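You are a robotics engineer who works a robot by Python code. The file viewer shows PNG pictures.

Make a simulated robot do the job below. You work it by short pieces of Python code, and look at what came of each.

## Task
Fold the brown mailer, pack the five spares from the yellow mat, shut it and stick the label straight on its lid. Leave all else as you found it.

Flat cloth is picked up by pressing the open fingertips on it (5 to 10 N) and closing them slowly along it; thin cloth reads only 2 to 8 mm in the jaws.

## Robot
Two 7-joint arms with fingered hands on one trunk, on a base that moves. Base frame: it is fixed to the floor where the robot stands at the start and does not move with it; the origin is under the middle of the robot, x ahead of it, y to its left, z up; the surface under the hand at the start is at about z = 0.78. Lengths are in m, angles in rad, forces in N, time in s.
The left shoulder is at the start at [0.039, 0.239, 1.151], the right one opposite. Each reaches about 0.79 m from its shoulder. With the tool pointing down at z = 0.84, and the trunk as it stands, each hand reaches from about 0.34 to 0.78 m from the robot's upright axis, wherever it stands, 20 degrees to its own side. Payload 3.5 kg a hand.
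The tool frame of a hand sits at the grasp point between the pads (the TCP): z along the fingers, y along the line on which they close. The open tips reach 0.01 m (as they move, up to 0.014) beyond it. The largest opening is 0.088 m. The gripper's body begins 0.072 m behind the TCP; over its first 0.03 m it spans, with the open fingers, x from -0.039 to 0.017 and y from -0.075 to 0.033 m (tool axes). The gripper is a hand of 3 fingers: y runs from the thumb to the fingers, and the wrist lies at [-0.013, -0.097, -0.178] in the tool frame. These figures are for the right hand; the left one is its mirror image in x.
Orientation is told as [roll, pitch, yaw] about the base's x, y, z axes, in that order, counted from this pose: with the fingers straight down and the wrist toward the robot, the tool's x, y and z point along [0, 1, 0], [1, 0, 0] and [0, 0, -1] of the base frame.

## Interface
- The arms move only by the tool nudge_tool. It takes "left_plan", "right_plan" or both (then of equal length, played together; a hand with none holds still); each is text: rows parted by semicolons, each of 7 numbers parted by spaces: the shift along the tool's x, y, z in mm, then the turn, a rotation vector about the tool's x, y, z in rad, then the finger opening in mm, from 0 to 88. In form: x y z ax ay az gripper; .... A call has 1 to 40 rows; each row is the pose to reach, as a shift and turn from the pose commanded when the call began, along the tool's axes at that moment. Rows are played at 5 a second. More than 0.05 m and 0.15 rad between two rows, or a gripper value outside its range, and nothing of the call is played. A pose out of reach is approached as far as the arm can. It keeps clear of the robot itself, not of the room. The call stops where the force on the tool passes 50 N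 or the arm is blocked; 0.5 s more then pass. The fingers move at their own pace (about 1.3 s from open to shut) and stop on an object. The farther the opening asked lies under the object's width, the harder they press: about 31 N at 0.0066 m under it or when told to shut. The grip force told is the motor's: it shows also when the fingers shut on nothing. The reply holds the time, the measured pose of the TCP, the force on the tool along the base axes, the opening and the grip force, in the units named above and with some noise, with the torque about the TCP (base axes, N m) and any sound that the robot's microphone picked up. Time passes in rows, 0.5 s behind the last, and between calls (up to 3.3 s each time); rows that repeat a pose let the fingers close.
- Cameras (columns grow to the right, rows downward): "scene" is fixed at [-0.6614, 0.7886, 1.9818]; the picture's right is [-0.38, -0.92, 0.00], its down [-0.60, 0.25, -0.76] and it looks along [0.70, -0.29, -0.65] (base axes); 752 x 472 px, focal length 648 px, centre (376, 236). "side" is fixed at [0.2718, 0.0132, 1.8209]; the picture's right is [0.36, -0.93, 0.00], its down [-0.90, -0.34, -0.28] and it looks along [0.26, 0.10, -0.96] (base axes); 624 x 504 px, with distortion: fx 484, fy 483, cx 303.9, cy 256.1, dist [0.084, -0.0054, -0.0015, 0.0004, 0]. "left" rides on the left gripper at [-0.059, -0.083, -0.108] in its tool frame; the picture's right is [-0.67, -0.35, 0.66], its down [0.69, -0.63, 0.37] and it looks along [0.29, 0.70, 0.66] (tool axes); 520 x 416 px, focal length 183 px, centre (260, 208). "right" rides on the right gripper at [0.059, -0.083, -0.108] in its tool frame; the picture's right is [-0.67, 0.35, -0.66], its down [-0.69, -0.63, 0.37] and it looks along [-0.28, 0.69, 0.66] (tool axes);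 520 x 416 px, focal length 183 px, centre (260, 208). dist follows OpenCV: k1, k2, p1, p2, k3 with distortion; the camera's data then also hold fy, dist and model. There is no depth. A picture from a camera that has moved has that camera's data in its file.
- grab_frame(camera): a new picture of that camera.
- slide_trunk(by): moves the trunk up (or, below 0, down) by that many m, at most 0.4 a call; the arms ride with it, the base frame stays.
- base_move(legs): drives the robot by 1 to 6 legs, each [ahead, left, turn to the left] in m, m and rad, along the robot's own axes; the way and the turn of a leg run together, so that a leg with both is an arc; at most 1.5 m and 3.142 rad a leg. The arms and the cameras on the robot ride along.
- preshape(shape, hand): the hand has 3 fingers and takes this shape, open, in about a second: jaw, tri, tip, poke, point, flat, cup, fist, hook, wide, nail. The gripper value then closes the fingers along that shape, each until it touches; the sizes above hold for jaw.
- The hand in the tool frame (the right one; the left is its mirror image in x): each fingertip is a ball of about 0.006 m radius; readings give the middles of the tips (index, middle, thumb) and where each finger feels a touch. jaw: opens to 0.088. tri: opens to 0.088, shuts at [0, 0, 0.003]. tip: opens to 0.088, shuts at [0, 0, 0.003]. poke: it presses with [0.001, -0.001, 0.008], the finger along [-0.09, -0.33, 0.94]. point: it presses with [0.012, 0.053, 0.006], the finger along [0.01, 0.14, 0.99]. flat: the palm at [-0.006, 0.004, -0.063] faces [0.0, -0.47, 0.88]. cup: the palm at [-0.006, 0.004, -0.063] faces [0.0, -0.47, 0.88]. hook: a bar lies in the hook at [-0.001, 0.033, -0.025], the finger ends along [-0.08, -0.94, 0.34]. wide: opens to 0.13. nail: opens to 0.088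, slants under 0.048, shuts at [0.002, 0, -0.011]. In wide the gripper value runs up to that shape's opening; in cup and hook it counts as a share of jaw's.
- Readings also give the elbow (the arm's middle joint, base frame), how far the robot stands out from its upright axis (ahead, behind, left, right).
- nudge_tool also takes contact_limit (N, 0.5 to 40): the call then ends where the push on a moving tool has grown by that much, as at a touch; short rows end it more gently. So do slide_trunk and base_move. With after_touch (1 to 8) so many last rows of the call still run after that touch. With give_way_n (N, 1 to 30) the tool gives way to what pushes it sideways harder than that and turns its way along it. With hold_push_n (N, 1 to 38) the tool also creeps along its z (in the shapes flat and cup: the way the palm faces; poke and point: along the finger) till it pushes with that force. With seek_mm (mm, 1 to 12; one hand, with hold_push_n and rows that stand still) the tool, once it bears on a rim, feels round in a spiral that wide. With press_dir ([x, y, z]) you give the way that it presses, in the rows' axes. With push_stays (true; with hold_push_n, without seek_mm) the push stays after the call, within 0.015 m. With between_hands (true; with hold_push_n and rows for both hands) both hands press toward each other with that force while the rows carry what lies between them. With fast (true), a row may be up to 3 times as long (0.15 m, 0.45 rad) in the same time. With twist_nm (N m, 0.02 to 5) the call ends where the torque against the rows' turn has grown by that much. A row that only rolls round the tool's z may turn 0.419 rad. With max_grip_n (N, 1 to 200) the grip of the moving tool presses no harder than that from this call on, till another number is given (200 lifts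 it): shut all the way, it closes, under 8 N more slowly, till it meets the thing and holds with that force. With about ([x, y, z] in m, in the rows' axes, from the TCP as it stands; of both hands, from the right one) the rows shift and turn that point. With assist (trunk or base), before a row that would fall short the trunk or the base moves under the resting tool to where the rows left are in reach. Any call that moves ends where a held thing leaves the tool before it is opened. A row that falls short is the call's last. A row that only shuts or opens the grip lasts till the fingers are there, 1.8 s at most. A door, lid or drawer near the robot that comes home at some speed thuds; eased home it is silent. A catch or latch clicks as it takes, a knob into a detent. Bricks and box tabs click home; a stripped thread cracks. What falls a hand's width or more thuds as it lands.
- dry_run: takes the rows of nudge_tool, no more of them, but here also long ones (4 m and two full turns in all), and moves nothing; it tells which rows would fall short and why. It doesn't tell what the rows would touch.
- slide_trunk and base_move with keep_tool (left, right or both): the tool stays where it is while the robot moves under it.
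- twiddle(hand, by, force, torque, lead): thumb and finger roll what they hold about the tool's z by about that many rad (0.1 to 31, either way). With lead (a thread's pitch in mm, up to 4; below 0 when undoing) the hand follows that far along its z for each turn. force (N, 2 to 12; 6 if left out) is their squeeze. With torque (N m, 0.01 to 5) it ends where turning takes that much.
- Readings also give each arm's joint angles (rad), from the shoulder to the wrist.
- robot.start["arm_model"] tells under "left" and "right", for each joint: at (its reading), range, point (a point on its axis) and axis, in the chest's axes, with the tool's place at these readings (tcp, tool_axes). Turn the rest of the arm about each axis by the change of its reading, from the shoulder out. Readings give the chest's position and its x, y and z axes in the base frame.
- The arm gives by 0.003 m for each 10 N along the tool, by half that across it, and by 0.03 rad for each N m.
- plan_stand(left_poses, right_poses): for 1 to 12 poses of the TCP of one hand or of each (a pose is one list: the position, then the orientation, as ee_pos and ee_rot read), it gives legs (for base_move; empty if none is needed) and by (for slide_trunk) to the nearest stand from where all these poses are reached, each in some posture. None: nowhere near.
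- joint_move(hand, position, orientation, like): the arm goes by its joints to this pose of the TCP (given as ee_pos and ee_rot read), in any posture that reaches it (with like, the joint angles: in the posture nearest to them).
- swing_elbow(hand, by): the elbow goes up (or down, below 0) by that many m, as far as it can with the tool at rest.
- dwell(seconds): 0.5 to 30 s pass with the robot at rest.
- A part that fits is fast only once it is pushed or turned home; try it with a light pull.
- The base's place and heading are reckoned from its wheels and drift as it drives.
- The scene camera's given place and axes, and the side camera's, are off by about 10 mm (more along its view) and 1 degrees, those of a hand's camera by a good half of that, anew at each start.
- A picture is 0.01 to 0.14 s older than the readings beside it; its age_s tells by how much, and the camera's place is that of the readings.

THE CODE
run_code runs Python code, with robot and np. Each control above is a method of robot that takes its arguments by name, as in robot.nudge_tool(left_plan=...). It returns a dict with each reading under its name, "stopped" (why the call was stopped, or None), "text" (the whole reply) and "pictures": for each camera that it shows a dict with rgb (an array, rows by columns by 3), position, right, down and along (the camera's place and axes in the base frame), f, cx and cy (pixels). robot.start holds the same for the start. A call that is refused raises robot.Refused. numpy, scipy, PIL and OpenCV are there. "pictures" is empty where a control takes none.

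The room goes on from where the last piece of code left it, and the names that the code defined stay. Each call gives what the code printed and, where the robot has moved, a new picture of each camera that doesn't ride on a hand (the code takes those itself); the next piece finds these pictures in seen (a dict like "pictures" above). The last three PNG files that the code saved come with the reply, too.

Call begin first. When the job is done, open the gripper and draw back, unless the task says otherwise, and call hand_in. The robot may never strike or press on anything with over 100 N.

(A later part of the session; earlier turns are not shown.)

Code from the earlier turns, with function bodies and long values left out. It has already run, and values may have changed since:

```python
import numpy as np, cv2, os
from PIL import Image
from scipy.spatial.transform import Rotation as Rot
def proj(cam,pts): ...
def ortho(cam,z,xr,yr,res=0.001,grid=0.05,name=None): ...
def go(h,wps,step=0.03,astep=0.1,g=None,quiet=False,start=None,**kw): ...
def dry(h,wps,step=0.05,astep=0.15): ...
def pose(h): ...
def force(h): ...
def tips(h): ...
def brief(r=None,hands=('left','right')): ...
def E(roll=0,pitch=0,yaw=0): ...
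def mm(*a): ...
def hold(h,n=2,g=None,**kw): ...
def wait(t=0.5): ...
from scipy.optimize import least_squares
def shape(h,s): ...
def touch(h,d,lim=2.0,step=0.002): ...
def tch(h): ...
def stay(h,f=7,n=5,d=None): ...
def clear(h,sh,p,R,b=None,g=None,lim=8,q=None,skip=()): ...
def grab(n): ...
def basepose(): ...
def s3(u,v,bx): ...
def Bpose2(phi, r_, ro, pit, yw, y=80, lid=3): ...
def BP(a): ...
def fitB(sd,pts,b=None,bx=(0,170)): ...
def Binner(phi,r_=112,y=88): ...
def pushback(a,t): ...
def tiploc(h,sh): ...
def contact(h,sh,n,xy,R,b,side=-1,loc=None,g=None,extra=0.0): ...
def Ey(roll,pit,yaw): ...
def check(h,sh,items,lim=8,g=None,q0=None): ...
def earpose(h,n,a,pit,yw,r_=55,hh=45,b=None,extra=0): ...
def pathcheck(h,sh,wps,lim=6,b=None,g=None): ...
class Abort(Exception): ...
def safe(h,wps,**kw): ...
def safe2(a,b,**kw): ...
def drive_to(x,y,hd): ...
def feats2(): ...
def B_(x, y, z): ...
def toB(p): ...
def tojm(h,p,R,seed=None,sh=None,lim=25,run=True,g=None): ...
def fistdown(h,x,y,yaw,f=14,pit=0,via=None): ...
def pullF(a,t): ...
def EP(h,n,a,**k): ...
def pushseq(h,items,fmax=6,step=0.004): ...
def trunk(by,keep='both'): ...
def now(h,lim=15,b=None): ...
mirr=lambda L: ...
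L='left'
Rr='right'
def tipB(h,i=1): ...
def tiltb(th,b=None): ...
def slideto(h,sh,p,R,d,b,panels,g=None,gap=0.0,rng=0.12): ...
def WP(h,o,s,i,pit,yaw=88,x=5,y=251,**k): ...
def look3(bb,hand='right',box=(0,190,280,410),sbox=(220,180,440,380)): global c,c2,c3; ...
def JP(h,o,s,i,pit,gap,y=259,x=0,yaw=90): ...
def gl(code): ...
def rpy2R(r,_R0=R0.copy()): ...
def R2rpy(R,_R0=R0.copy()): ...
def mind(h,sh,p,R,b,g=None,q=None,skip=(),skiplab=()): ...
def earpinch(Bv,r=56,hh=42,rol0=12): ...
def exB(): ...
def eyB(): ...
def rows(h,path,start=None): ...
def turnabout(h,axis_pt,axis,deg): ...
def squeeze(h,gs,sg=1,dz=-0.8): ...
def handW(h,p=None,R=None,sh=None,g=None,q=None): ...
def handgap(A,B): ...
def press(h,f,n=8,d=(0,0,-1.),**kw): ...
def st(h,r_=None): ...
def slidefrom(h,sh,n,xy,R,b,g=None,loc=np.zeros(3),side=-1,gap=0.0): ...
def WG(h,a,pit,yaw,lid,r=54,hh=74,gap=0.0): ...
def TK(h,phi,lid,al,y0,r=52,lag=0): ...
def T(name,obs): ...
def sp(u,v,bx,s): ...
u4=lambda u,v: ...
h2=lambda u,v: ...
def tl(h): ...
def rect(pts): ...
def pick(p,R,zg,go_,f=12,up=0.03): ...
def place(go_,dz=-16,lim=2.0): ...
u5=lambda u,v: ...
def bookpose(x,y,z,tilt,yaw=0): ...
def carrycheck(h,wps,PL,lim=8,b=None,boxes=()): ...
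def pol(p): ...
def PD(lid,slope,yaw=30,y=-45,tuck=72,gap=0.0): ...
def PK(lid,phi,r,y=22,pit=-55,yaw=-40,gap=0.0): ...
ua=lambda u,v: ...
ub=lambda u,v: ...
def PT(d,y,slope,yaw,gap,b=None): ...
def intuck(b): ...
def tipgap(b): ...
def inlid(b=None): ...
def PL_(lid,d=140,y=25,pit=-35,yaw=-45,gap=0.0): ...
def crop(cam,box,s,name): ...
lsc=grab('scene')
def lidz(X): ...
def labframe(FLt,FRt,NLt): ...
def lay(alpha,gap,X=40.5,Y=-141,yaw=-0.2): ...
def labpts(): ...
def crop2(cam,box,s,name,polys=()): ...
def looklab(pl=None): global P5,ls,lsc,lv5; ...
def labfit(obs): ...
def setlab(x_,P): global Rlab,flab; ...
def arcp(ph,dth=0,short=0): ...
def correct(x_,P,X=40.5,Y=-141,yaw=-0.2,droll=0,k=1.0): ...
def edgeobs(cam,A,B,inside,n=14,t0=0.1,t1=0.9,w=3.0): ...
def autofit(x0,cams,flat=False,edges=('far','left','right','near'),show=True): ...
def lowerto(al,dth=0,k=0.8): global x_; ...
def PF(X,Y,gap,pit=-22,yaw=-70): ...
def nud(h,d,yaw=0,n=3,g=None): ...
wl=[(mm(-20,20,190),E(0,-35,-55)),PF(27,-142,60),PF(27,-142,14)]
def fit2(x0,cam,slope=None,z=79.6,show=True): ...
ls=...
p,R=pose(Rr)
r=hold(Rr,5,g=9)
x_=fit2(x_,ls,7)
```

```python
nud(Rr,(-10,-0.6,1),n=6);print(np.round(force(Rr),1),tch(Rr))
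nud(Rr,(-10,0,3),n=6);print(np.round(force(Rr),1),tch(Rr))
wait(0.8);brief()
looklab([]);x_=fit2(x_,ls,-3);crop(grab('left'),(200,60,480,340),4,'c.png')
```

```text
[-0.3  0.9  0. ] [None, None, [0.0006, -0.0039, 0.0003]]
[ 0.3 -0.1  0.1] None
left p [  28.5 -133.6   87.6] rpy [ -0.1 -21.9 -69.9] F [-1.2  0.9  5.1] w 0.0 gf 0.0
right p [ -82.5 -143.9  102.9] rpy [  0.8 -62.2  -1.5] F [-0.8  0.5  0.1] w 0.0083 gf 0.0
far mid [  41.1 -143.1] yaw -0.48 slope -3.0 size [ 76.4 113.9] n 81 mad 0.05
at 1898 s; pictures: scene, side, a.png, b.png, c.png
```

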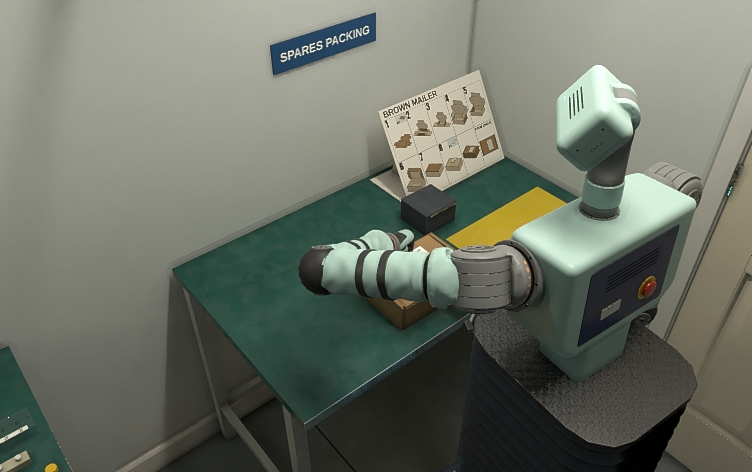

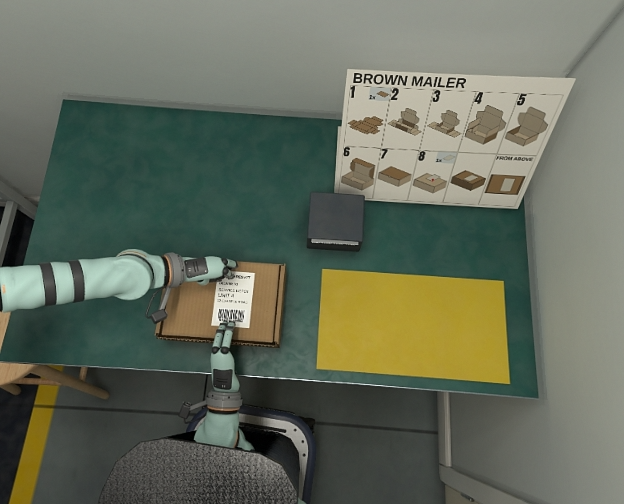

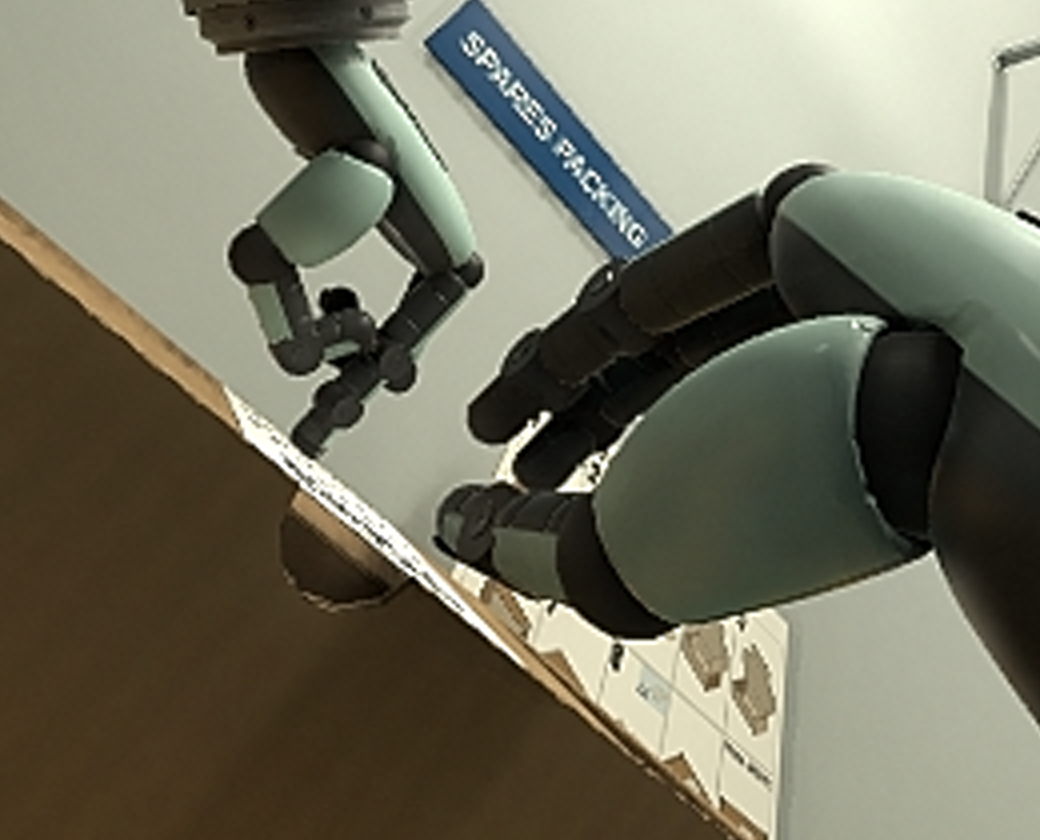

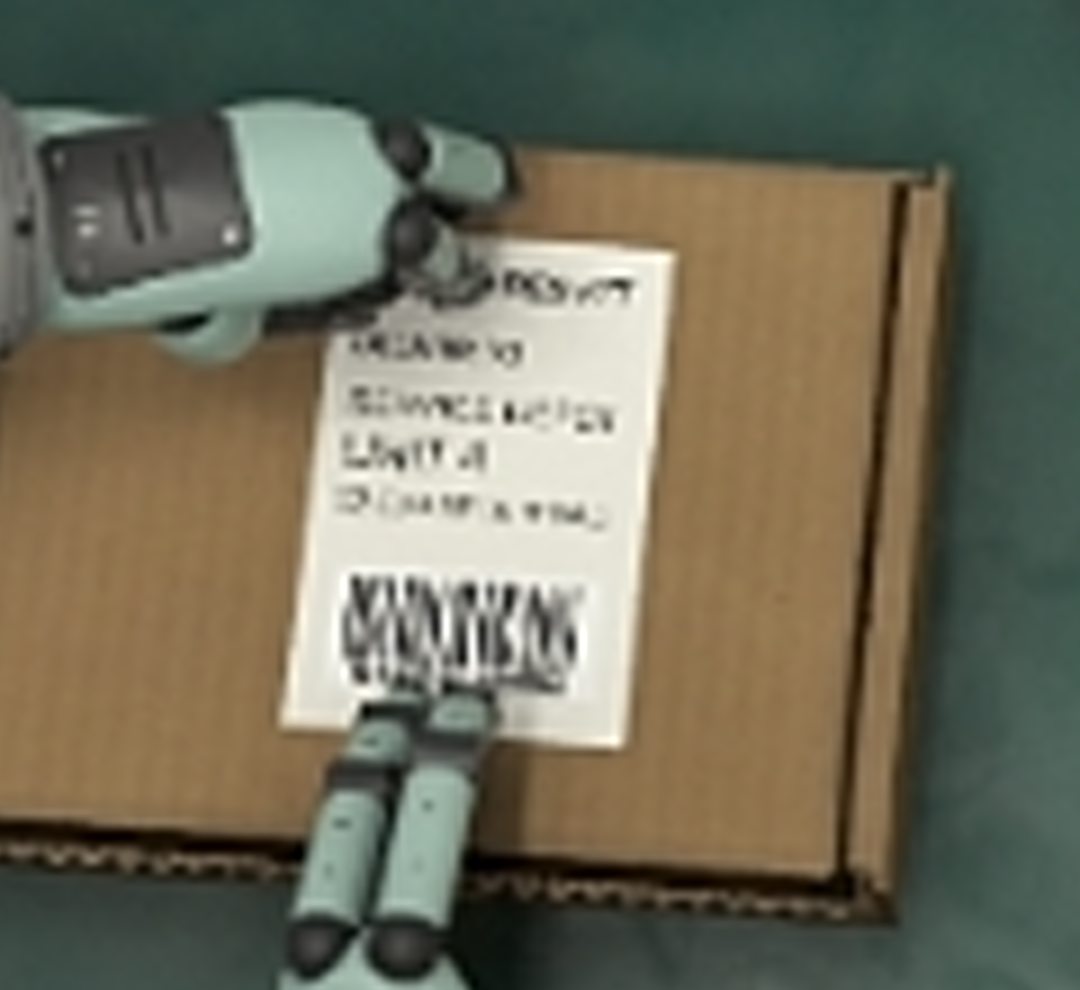

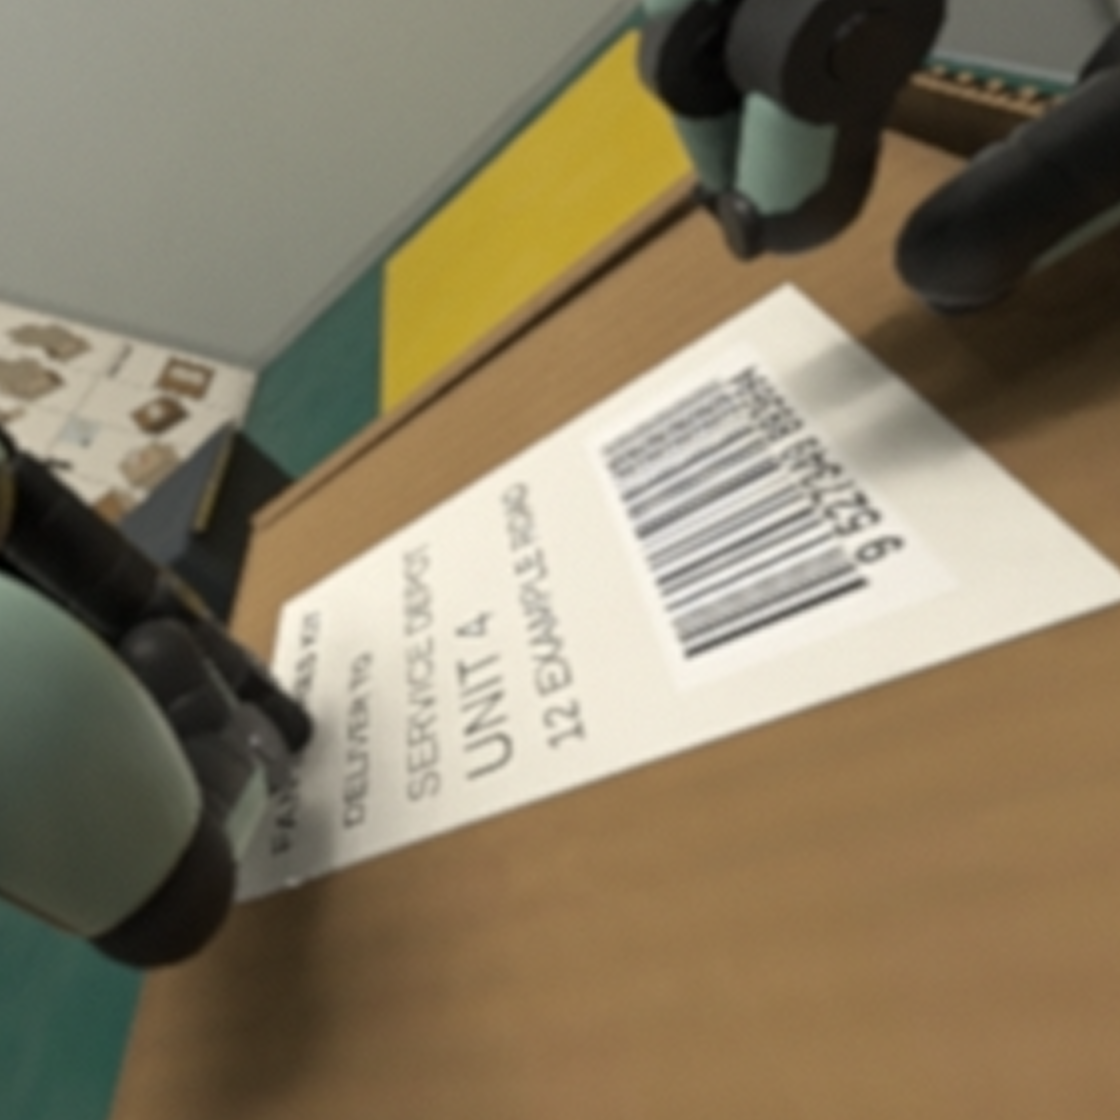

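```python
p,R=pose(Rr)
w_=[(p+mm(-3,0,30),R,9),(mm(-70,-260,190),E(0,-55,0),40),(mm(-60,-440,190),E(0,-45,0),88)]
print(dry(Rr,w_)[:100],pathcheck(Rr,'jaw',w_,lim=4,g=9))
safe(Rr,w_,step=0.02)
r=press(L,7,8);brief(r,[L])
def dab(X,Y,f=7,n=6):
    p,R=pose(L);tgt=PF(X,Y-6,4)
    safe(L,[(np.r_[p[:2],max(p[2]+0.008,tgt[0][2]+0.003)],R),(tgt[0]+mm(0,0,3),tgt[1]),tgt],step=0.012,quiet=True)
    r=touch(L,(0,0,-0.012),lim=2.0,step=0.001)
    r=press(L,f,n);print((X,Y),np.round(tips(L)[0]*1000,1),np.round(force(L),1),r['stopped'])
    if r['stopped']: raise Abort(r['stopped'])
for X in (-16,-40,-63,6): dab(X,-143)
ls=grab('side');x_=fit2(x_,ls,-3);crop(ls,(145,245,300,360),8,'a.png');crop(grab('left'),(130,60,480,400),3,'c.png')
```

```text
every row is in reach
right fingertips at the last pose, as now bent (base frame): [[0.464, -0.074,  0
right p [ -59.  -439.5  189. ] rpy [  0.5 -45.4  -0.7] F [-0.2  1.5  0.3] w 0.0812 gf 0.0
left p [  27.1 -134.5   87.2] rpy [ -0.1 -22.  -69.8] F [-0.7  2.3  6.4] w 0.0 gf 0.1
(-16, -143) [ -17.6 -144.3   83.3] [-2.5  0.2  7.2] None
(-40, -143) [ -39.5 -145.8   82.5] [-1.6  1.4  7.4] None
(-63, -143) [ -63.6 -147.1   82.4] [ 1.  -3.  10.8] None
(6, -143) [   3.5 -143.8   84.8] [-1.   2.   6.3] None
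far mid [  41.1 -143.2] yaw -0.52 slope -3.0 size [ 76.4 113.9] n 92 mad 0.06
at 1926 s; pictures: scene, side, a.png, c.png
```

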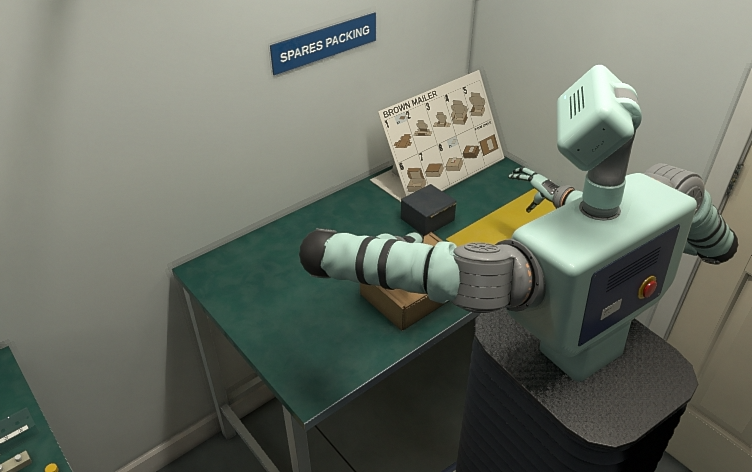

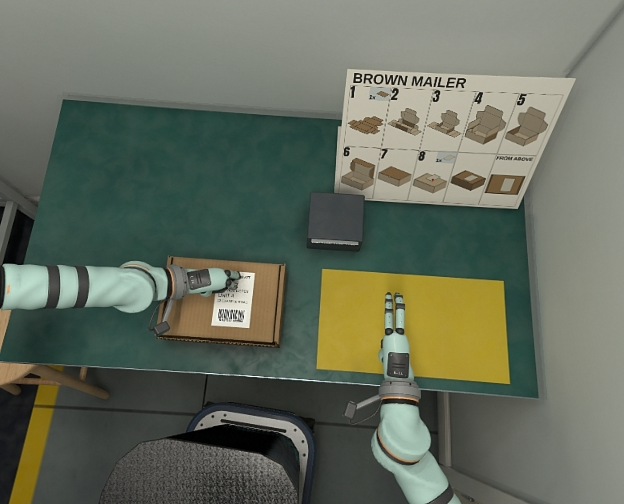

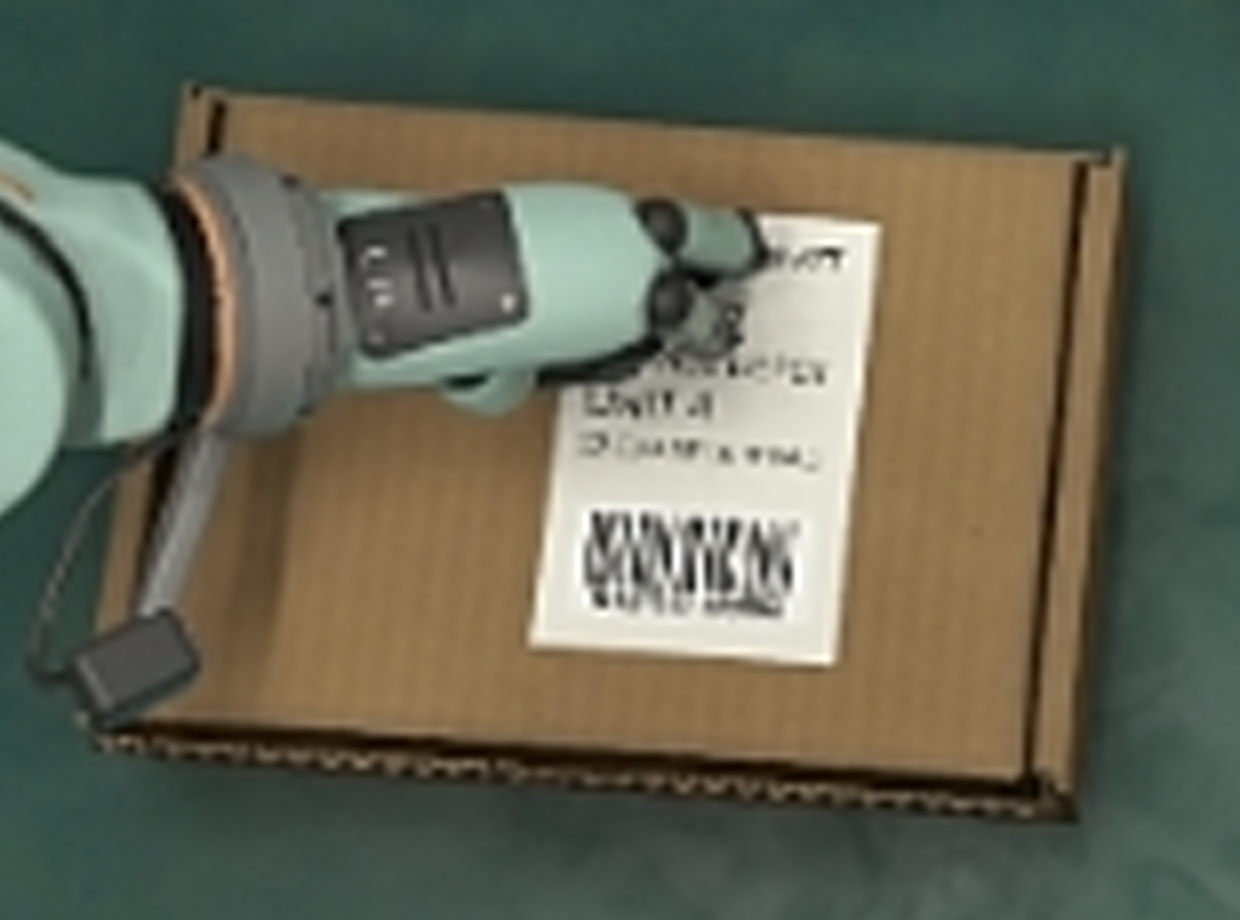

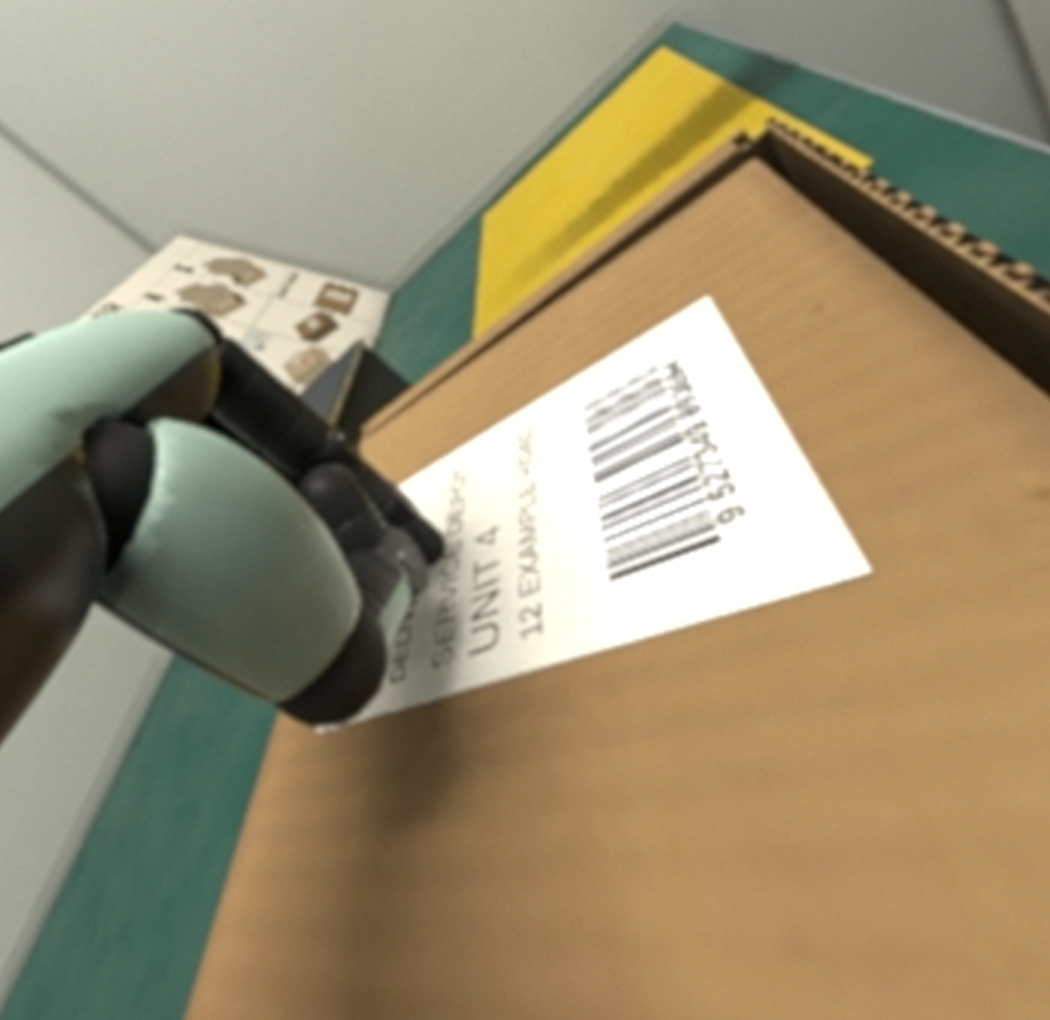

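```python
for X in (30,7,-16,-40,-63): dab(X,-168)
for X in (-63,-40,-16,7,30): dab(X,-114)
ls=grab('side');x_=fit2(x_,ls,-3)
dab(30,-143,f=4,n=3)
def rub(dX,dY,f=4.5):
    p,R=pose(L);r=go(L,[(p+mm(dX,dY,dX*0.053),R)],step=0.004,hold_push_n=f,press_dir=[float(v) for v in R.T@np.array([0,0,-1.])],quiet=True)
    print(np.round(tips(L)[0]*1000,1),np.round(force(L),1),r['stopped'])
rub(-92,0)
ls=grab('side');x_=fit2(x_,ls,-3);crop(ls,(145,245,300,360),8,'a.png')
```

```text
(30, -168) [  29.8 -171.6   84.5] [-0.1  2.1  8.8] None
(7, -168) [   5.7 -171.1   85.6] [-0.1  0.6  7.6] None
(-16, -168) [ -18.9 -169.9   84.6] [ 1.4 -0.1  6.7] None
(-40, -168) [ -43.  -168.5   83. ] [ 0.8 -2.1  7.7] None
(-63, -168) [ -61.7 -173.2   81.5] [ 0.5 -2.8  7. ] None
(-63, -114) [ -62.6 -114.1   81.1] [-0.2  1.5  7.7] None
(-40, -114) [ -41.6 -117.7   81.7] [-0.4  0.1  7.6] None
(-16, -114) [ -17.4 -115.8   84. ] [-1.9  0.2  7. ] None
(7, -114) [   5. -118.   84.] [-0.   0.6  8.6] None
(30, -114) [  27.7 -115.5   85.7] [-1.1  0.8  7.4] None
far mid [  41.1 -143.2] yaw -0.51 slope -3.0 size [ 76.4 113.8] n 108 mad 0.06
(30, -143) [  29.8 -145.1   85.3] [-1.  -0.2  4.8] None
[ -61.  -147.3   83.5] [2.6 0.2 5.3] None
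far mid [  41.2 -143.2] yaw -0.54 slope -3.0 size [ 76.4 113.8] n 89 mad 0.07
at 1982 s; pictures: scene, side, a.png
```

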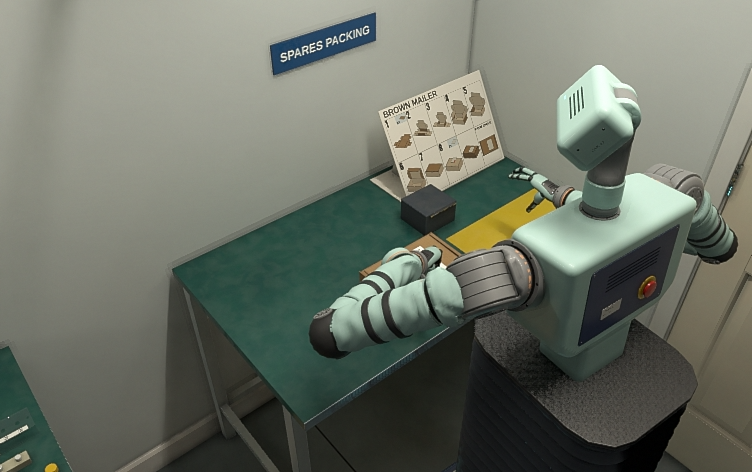

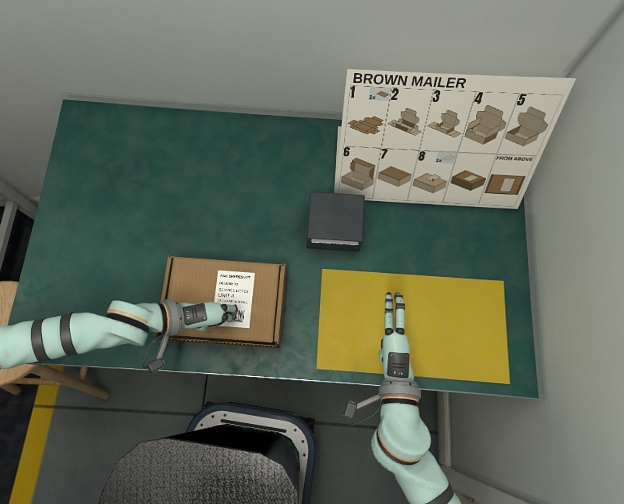

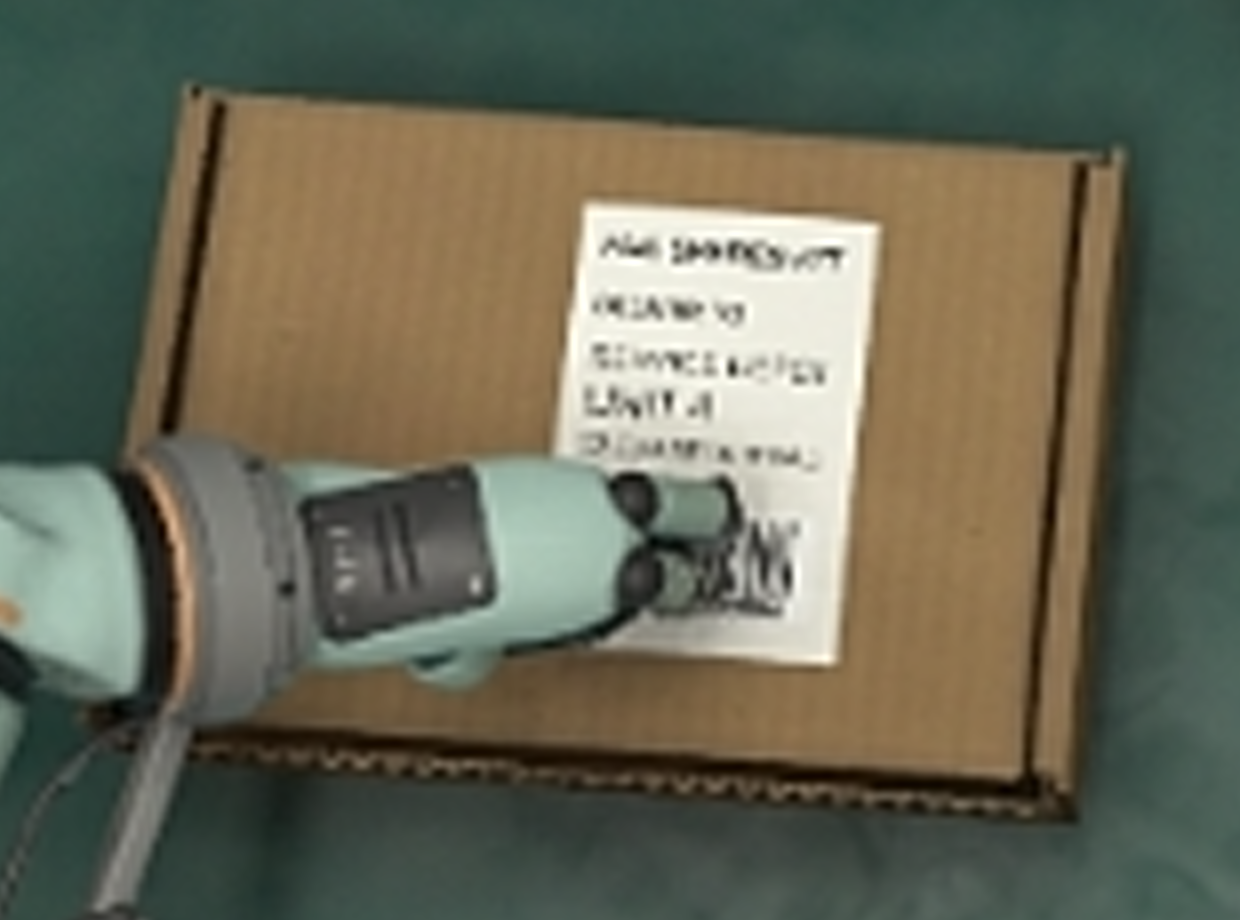

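```python
for Y in (-169,-113):
    dab(31,Y,f=5,n=3);rub(-94,0,5.5)
dab(-16,-141,f=12,n=15)
p,R=pose(L)
w_=[(p+mm(0,0,15),R),(p+mm(0,10,70),R),(mm(-60,60,200),E(0,-35,-45)),(mm(-90,200,200),E(0,-45,-10))]
print(dry(L,w_)[:100],pathcheck(L,'poke',w_[1:],lim=-1))
safe(L,w_,step=0.02);wait(2)
ls=grab('side');lsc=grab('scene');x_=fit2(x_,ls,-3);x_=autofit(x_,[ls,lsc])
ortho(ls,0.078,(-0.125,0.09),(-0.265,0.025),res=0.00025,name='a.png');crop(lsc,(350,225,480,335),8,'b.png')
```

```text
(31, -169) [  30.  -170.9   85.2] [0.6 0.9 4.4] None
[ -65.  -167.2   84.1] [2.2 1.4 4.6] None
(31, -113) [  28.6 -116.4   84.3] [0.3 0.6 5.3] None
[ -65.3 -112.9   81.2] [ 1.7 -1.2  4.8] None
(-16, -141) [ -19.3 -141.4   82.3] [ 0.1  1.2 13.5] None
every row is in reach
left fingertips at the last pose, as now bent (base frame): [[0.245, 0.52, 0.9 0
left p [-87.3 198.3 198.8] rpy [  0.3 -45.  -10.3] F [-1.2 -0.1  0.9] w 0.0 gf 0.2
far mid [  41.  -143.2] yaw -0.49 slope -3.0 size [ 76.4 113.9] n 120 mad 0.06
far mid [  41.2 -143.2   79.4] roll,slope,yaw [-0.32 -1.58 -0.36] size [ 76.4 114.3] n 112 mad 0.06
at 2020 s; pictures: scene, side, a.png, b.png
```

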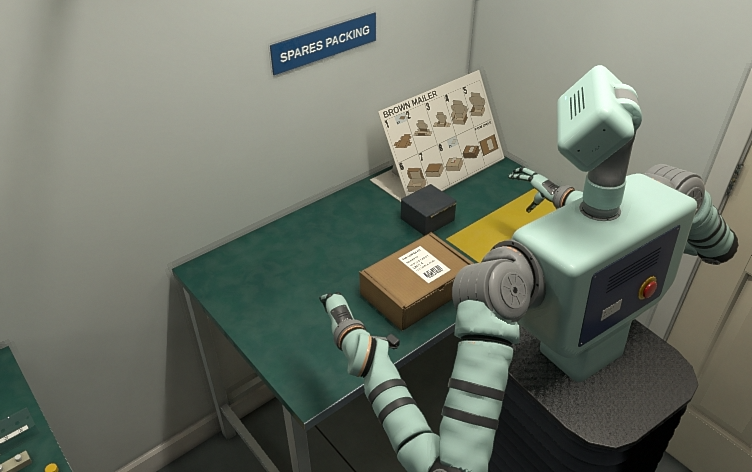

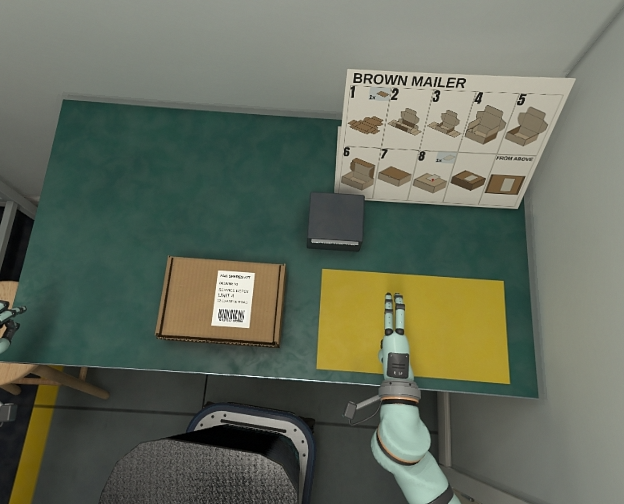

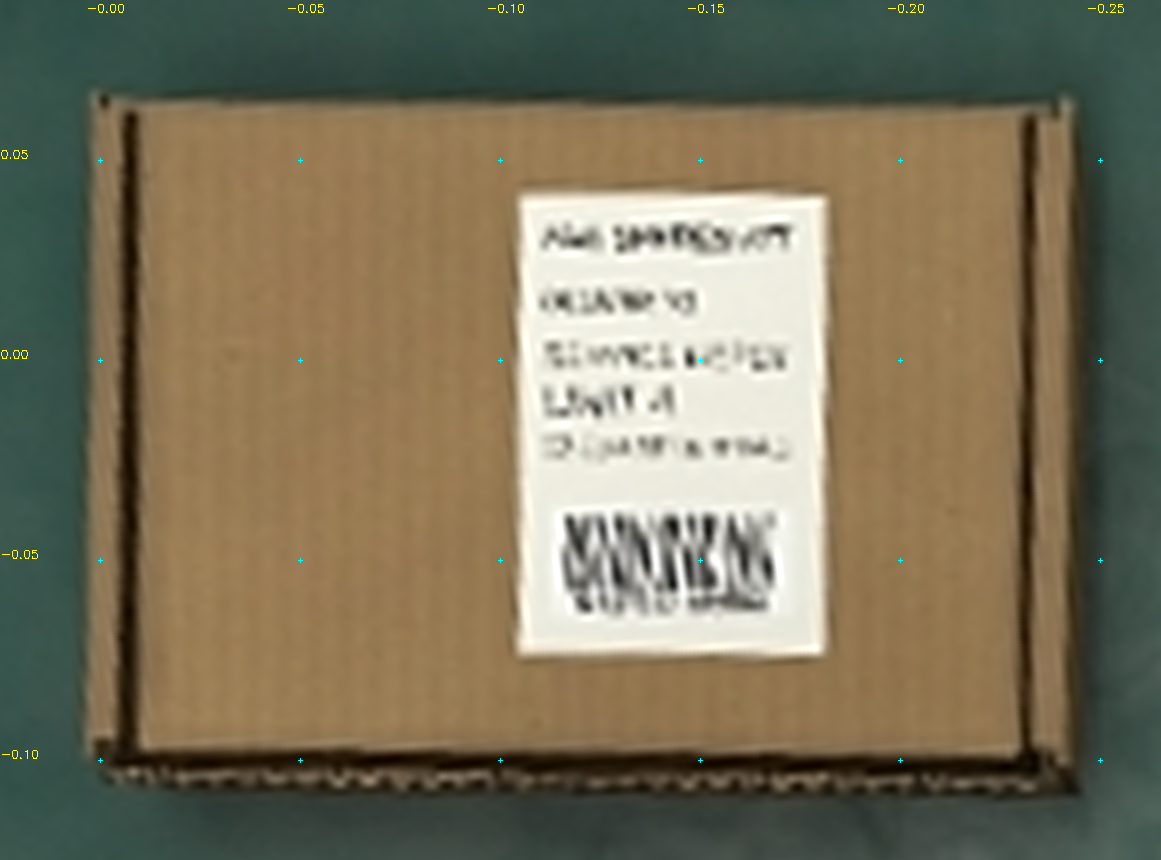

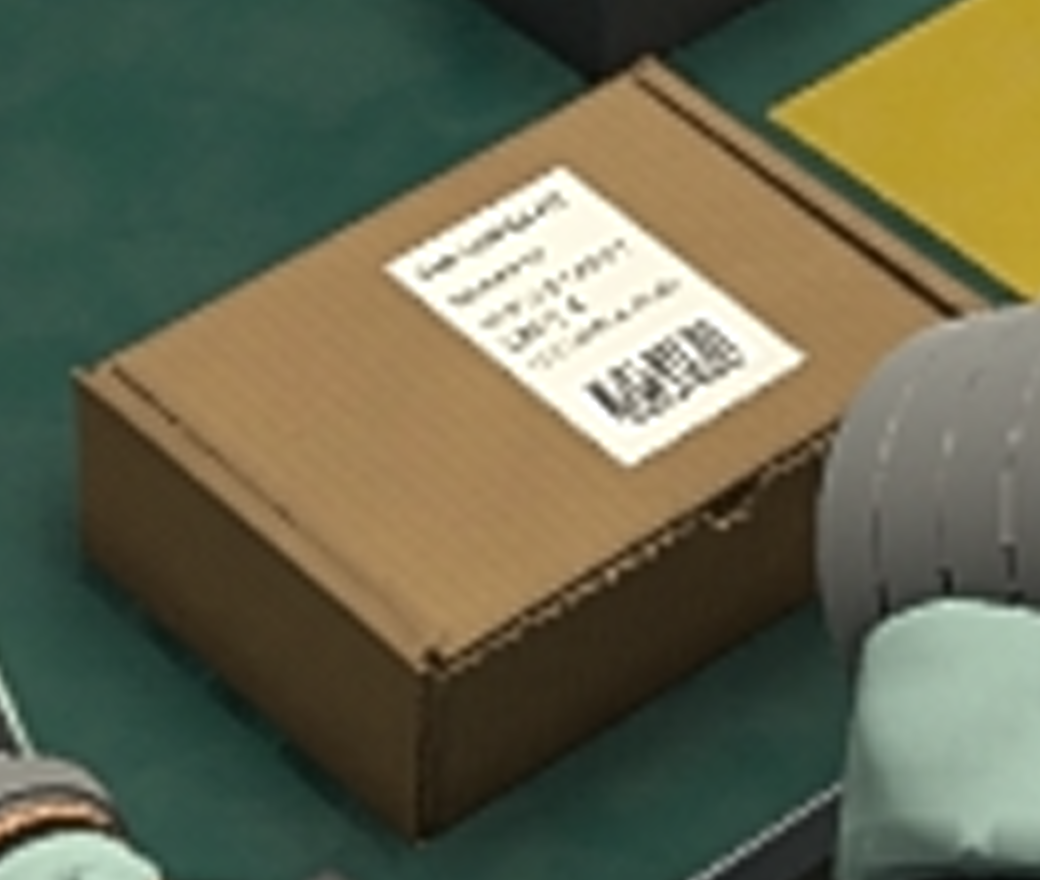

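```python
shape(L,'jaw')
for h,w_ in ((L,[(mm(-110,200,250),E(0,-45,-10),88)]),(Rr,[(mm(-90,-450,250),E(0,-45,0),88)])):
    t_=dry(h,w_);print(t_[:60])
    if 'every row' in t_: safe(h,w_,step=0.02)
wait(30);wait(30);brief()
ls=grab('side');lsc=grab('scene');x_=autofit(x_,[ls,lsc])
s0=robot.start['pictures']
Image.fromarray(np.hstack([s0['side']['rgb'],ls['rgb']])).save('a.png')
Image.fromarray(np.vstack([s0['scene']['rgb'],lsc['rgb']])).save('b.png')
d=np.abs(s0['side']['rgb'].astype(int)-ls['rgb']).max(2);Image.fromarray(np.clip(d*3,0,255).astype(np.uint8)).resize((1248,1008)).save('c.png')
```

```text
every row is in reach
left fingertips at the last pose, as n
left p [-111.3  200.3  249.8] rpy [  0.3 -45.  -10.2] F [-0.1  0.2  0.2] w 0.081 gf 0.0
right hand would fall short: row 2 (row 2: joint 4 at its en
left p [-109.1  199.   250.1] rpy [  0.2 -44.9 -10.3] F [ 1.3  0.  -0.4] w 0.081 gf 0.1
right p [ -61.3 -439.3  189.3] rpy [  0.5 -45.4  -0.6] F [ 0.1 -1.   0.1] w 0.0812 gf 0.0
far mid [  41.2 -143.2   79.4] roll,slope,yaw [-0.34 -1.59 -0.36] size [ 76.4 114.3] n 112 mad 0.06
at 2086 s; pictures: scene, side, a.png, b.png, c.png
```

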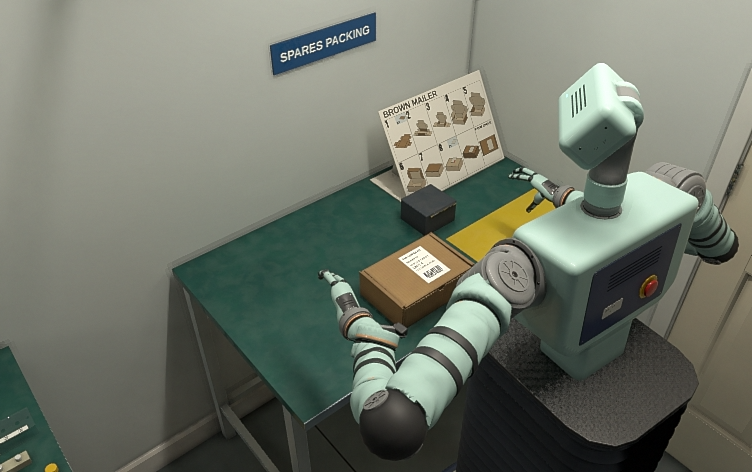

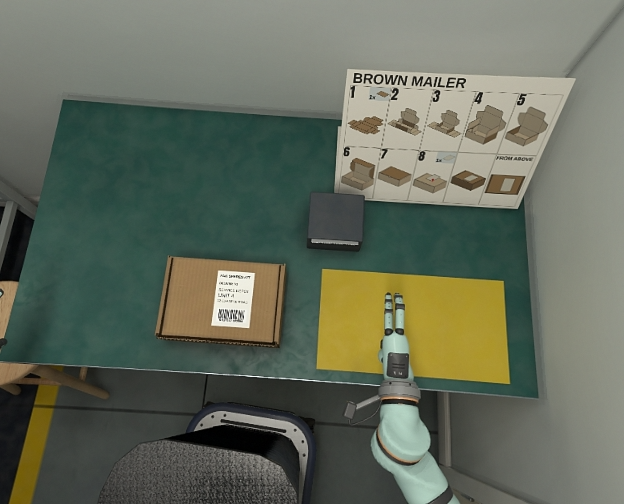

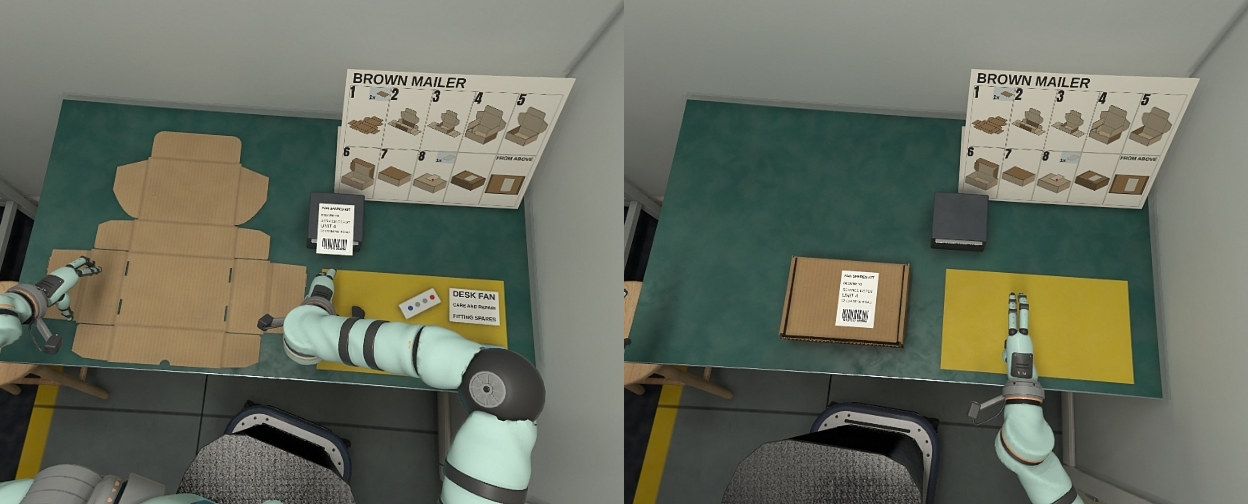

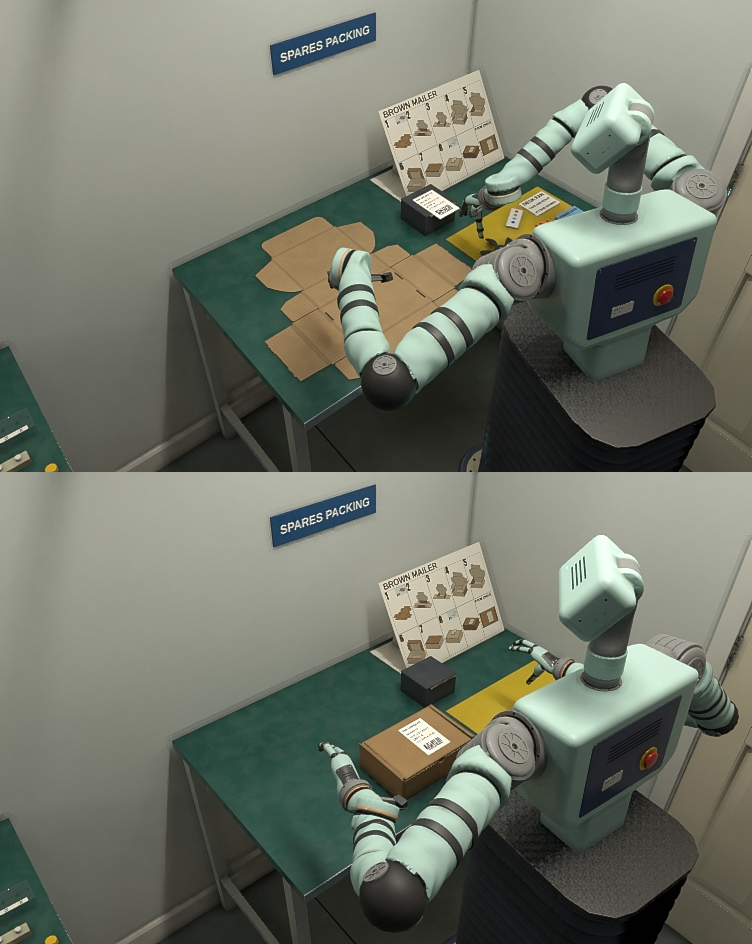

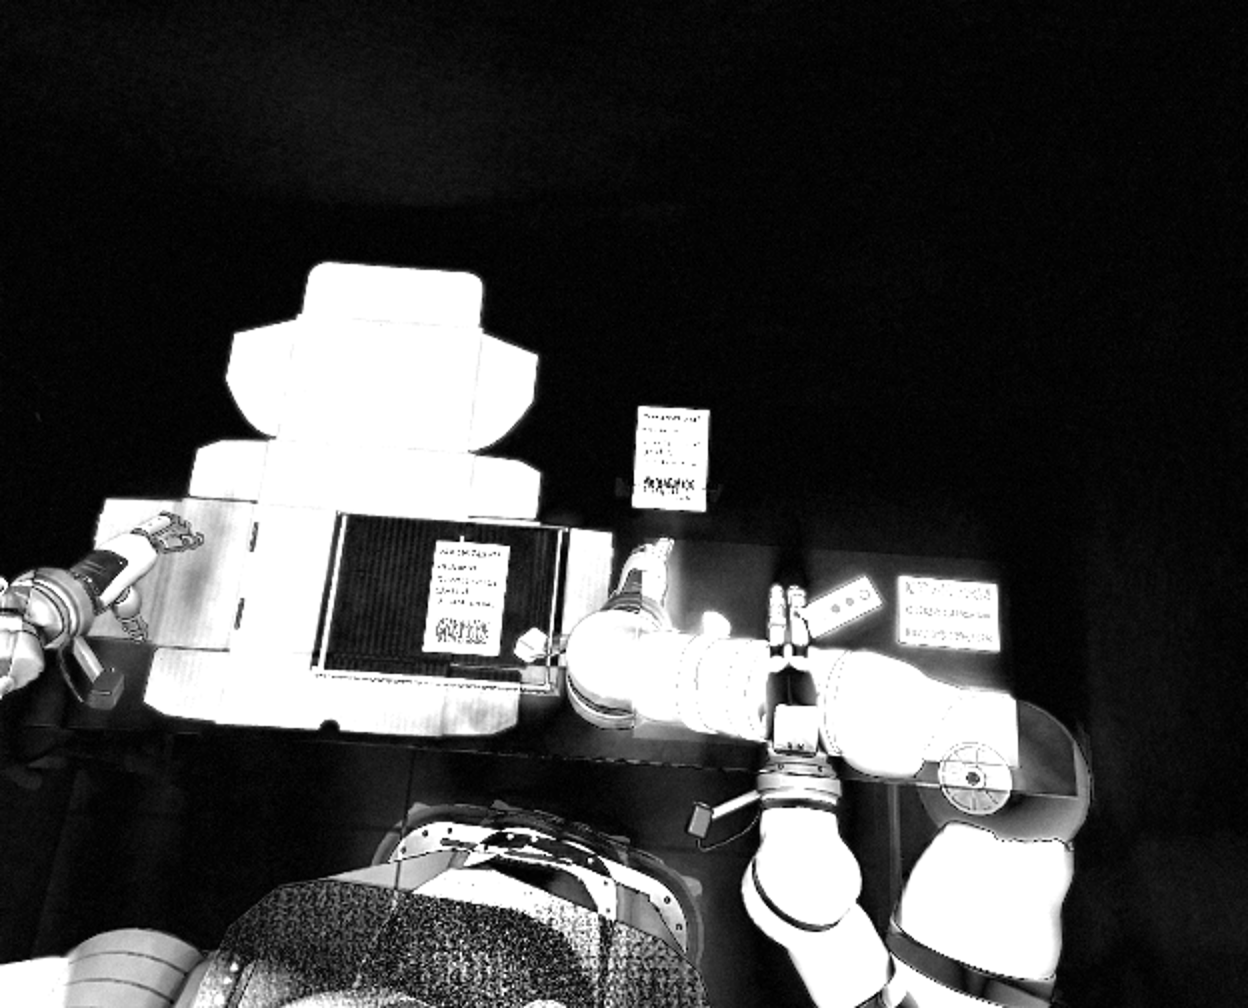

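Request:
hand_in()

```text
Handed in.
```

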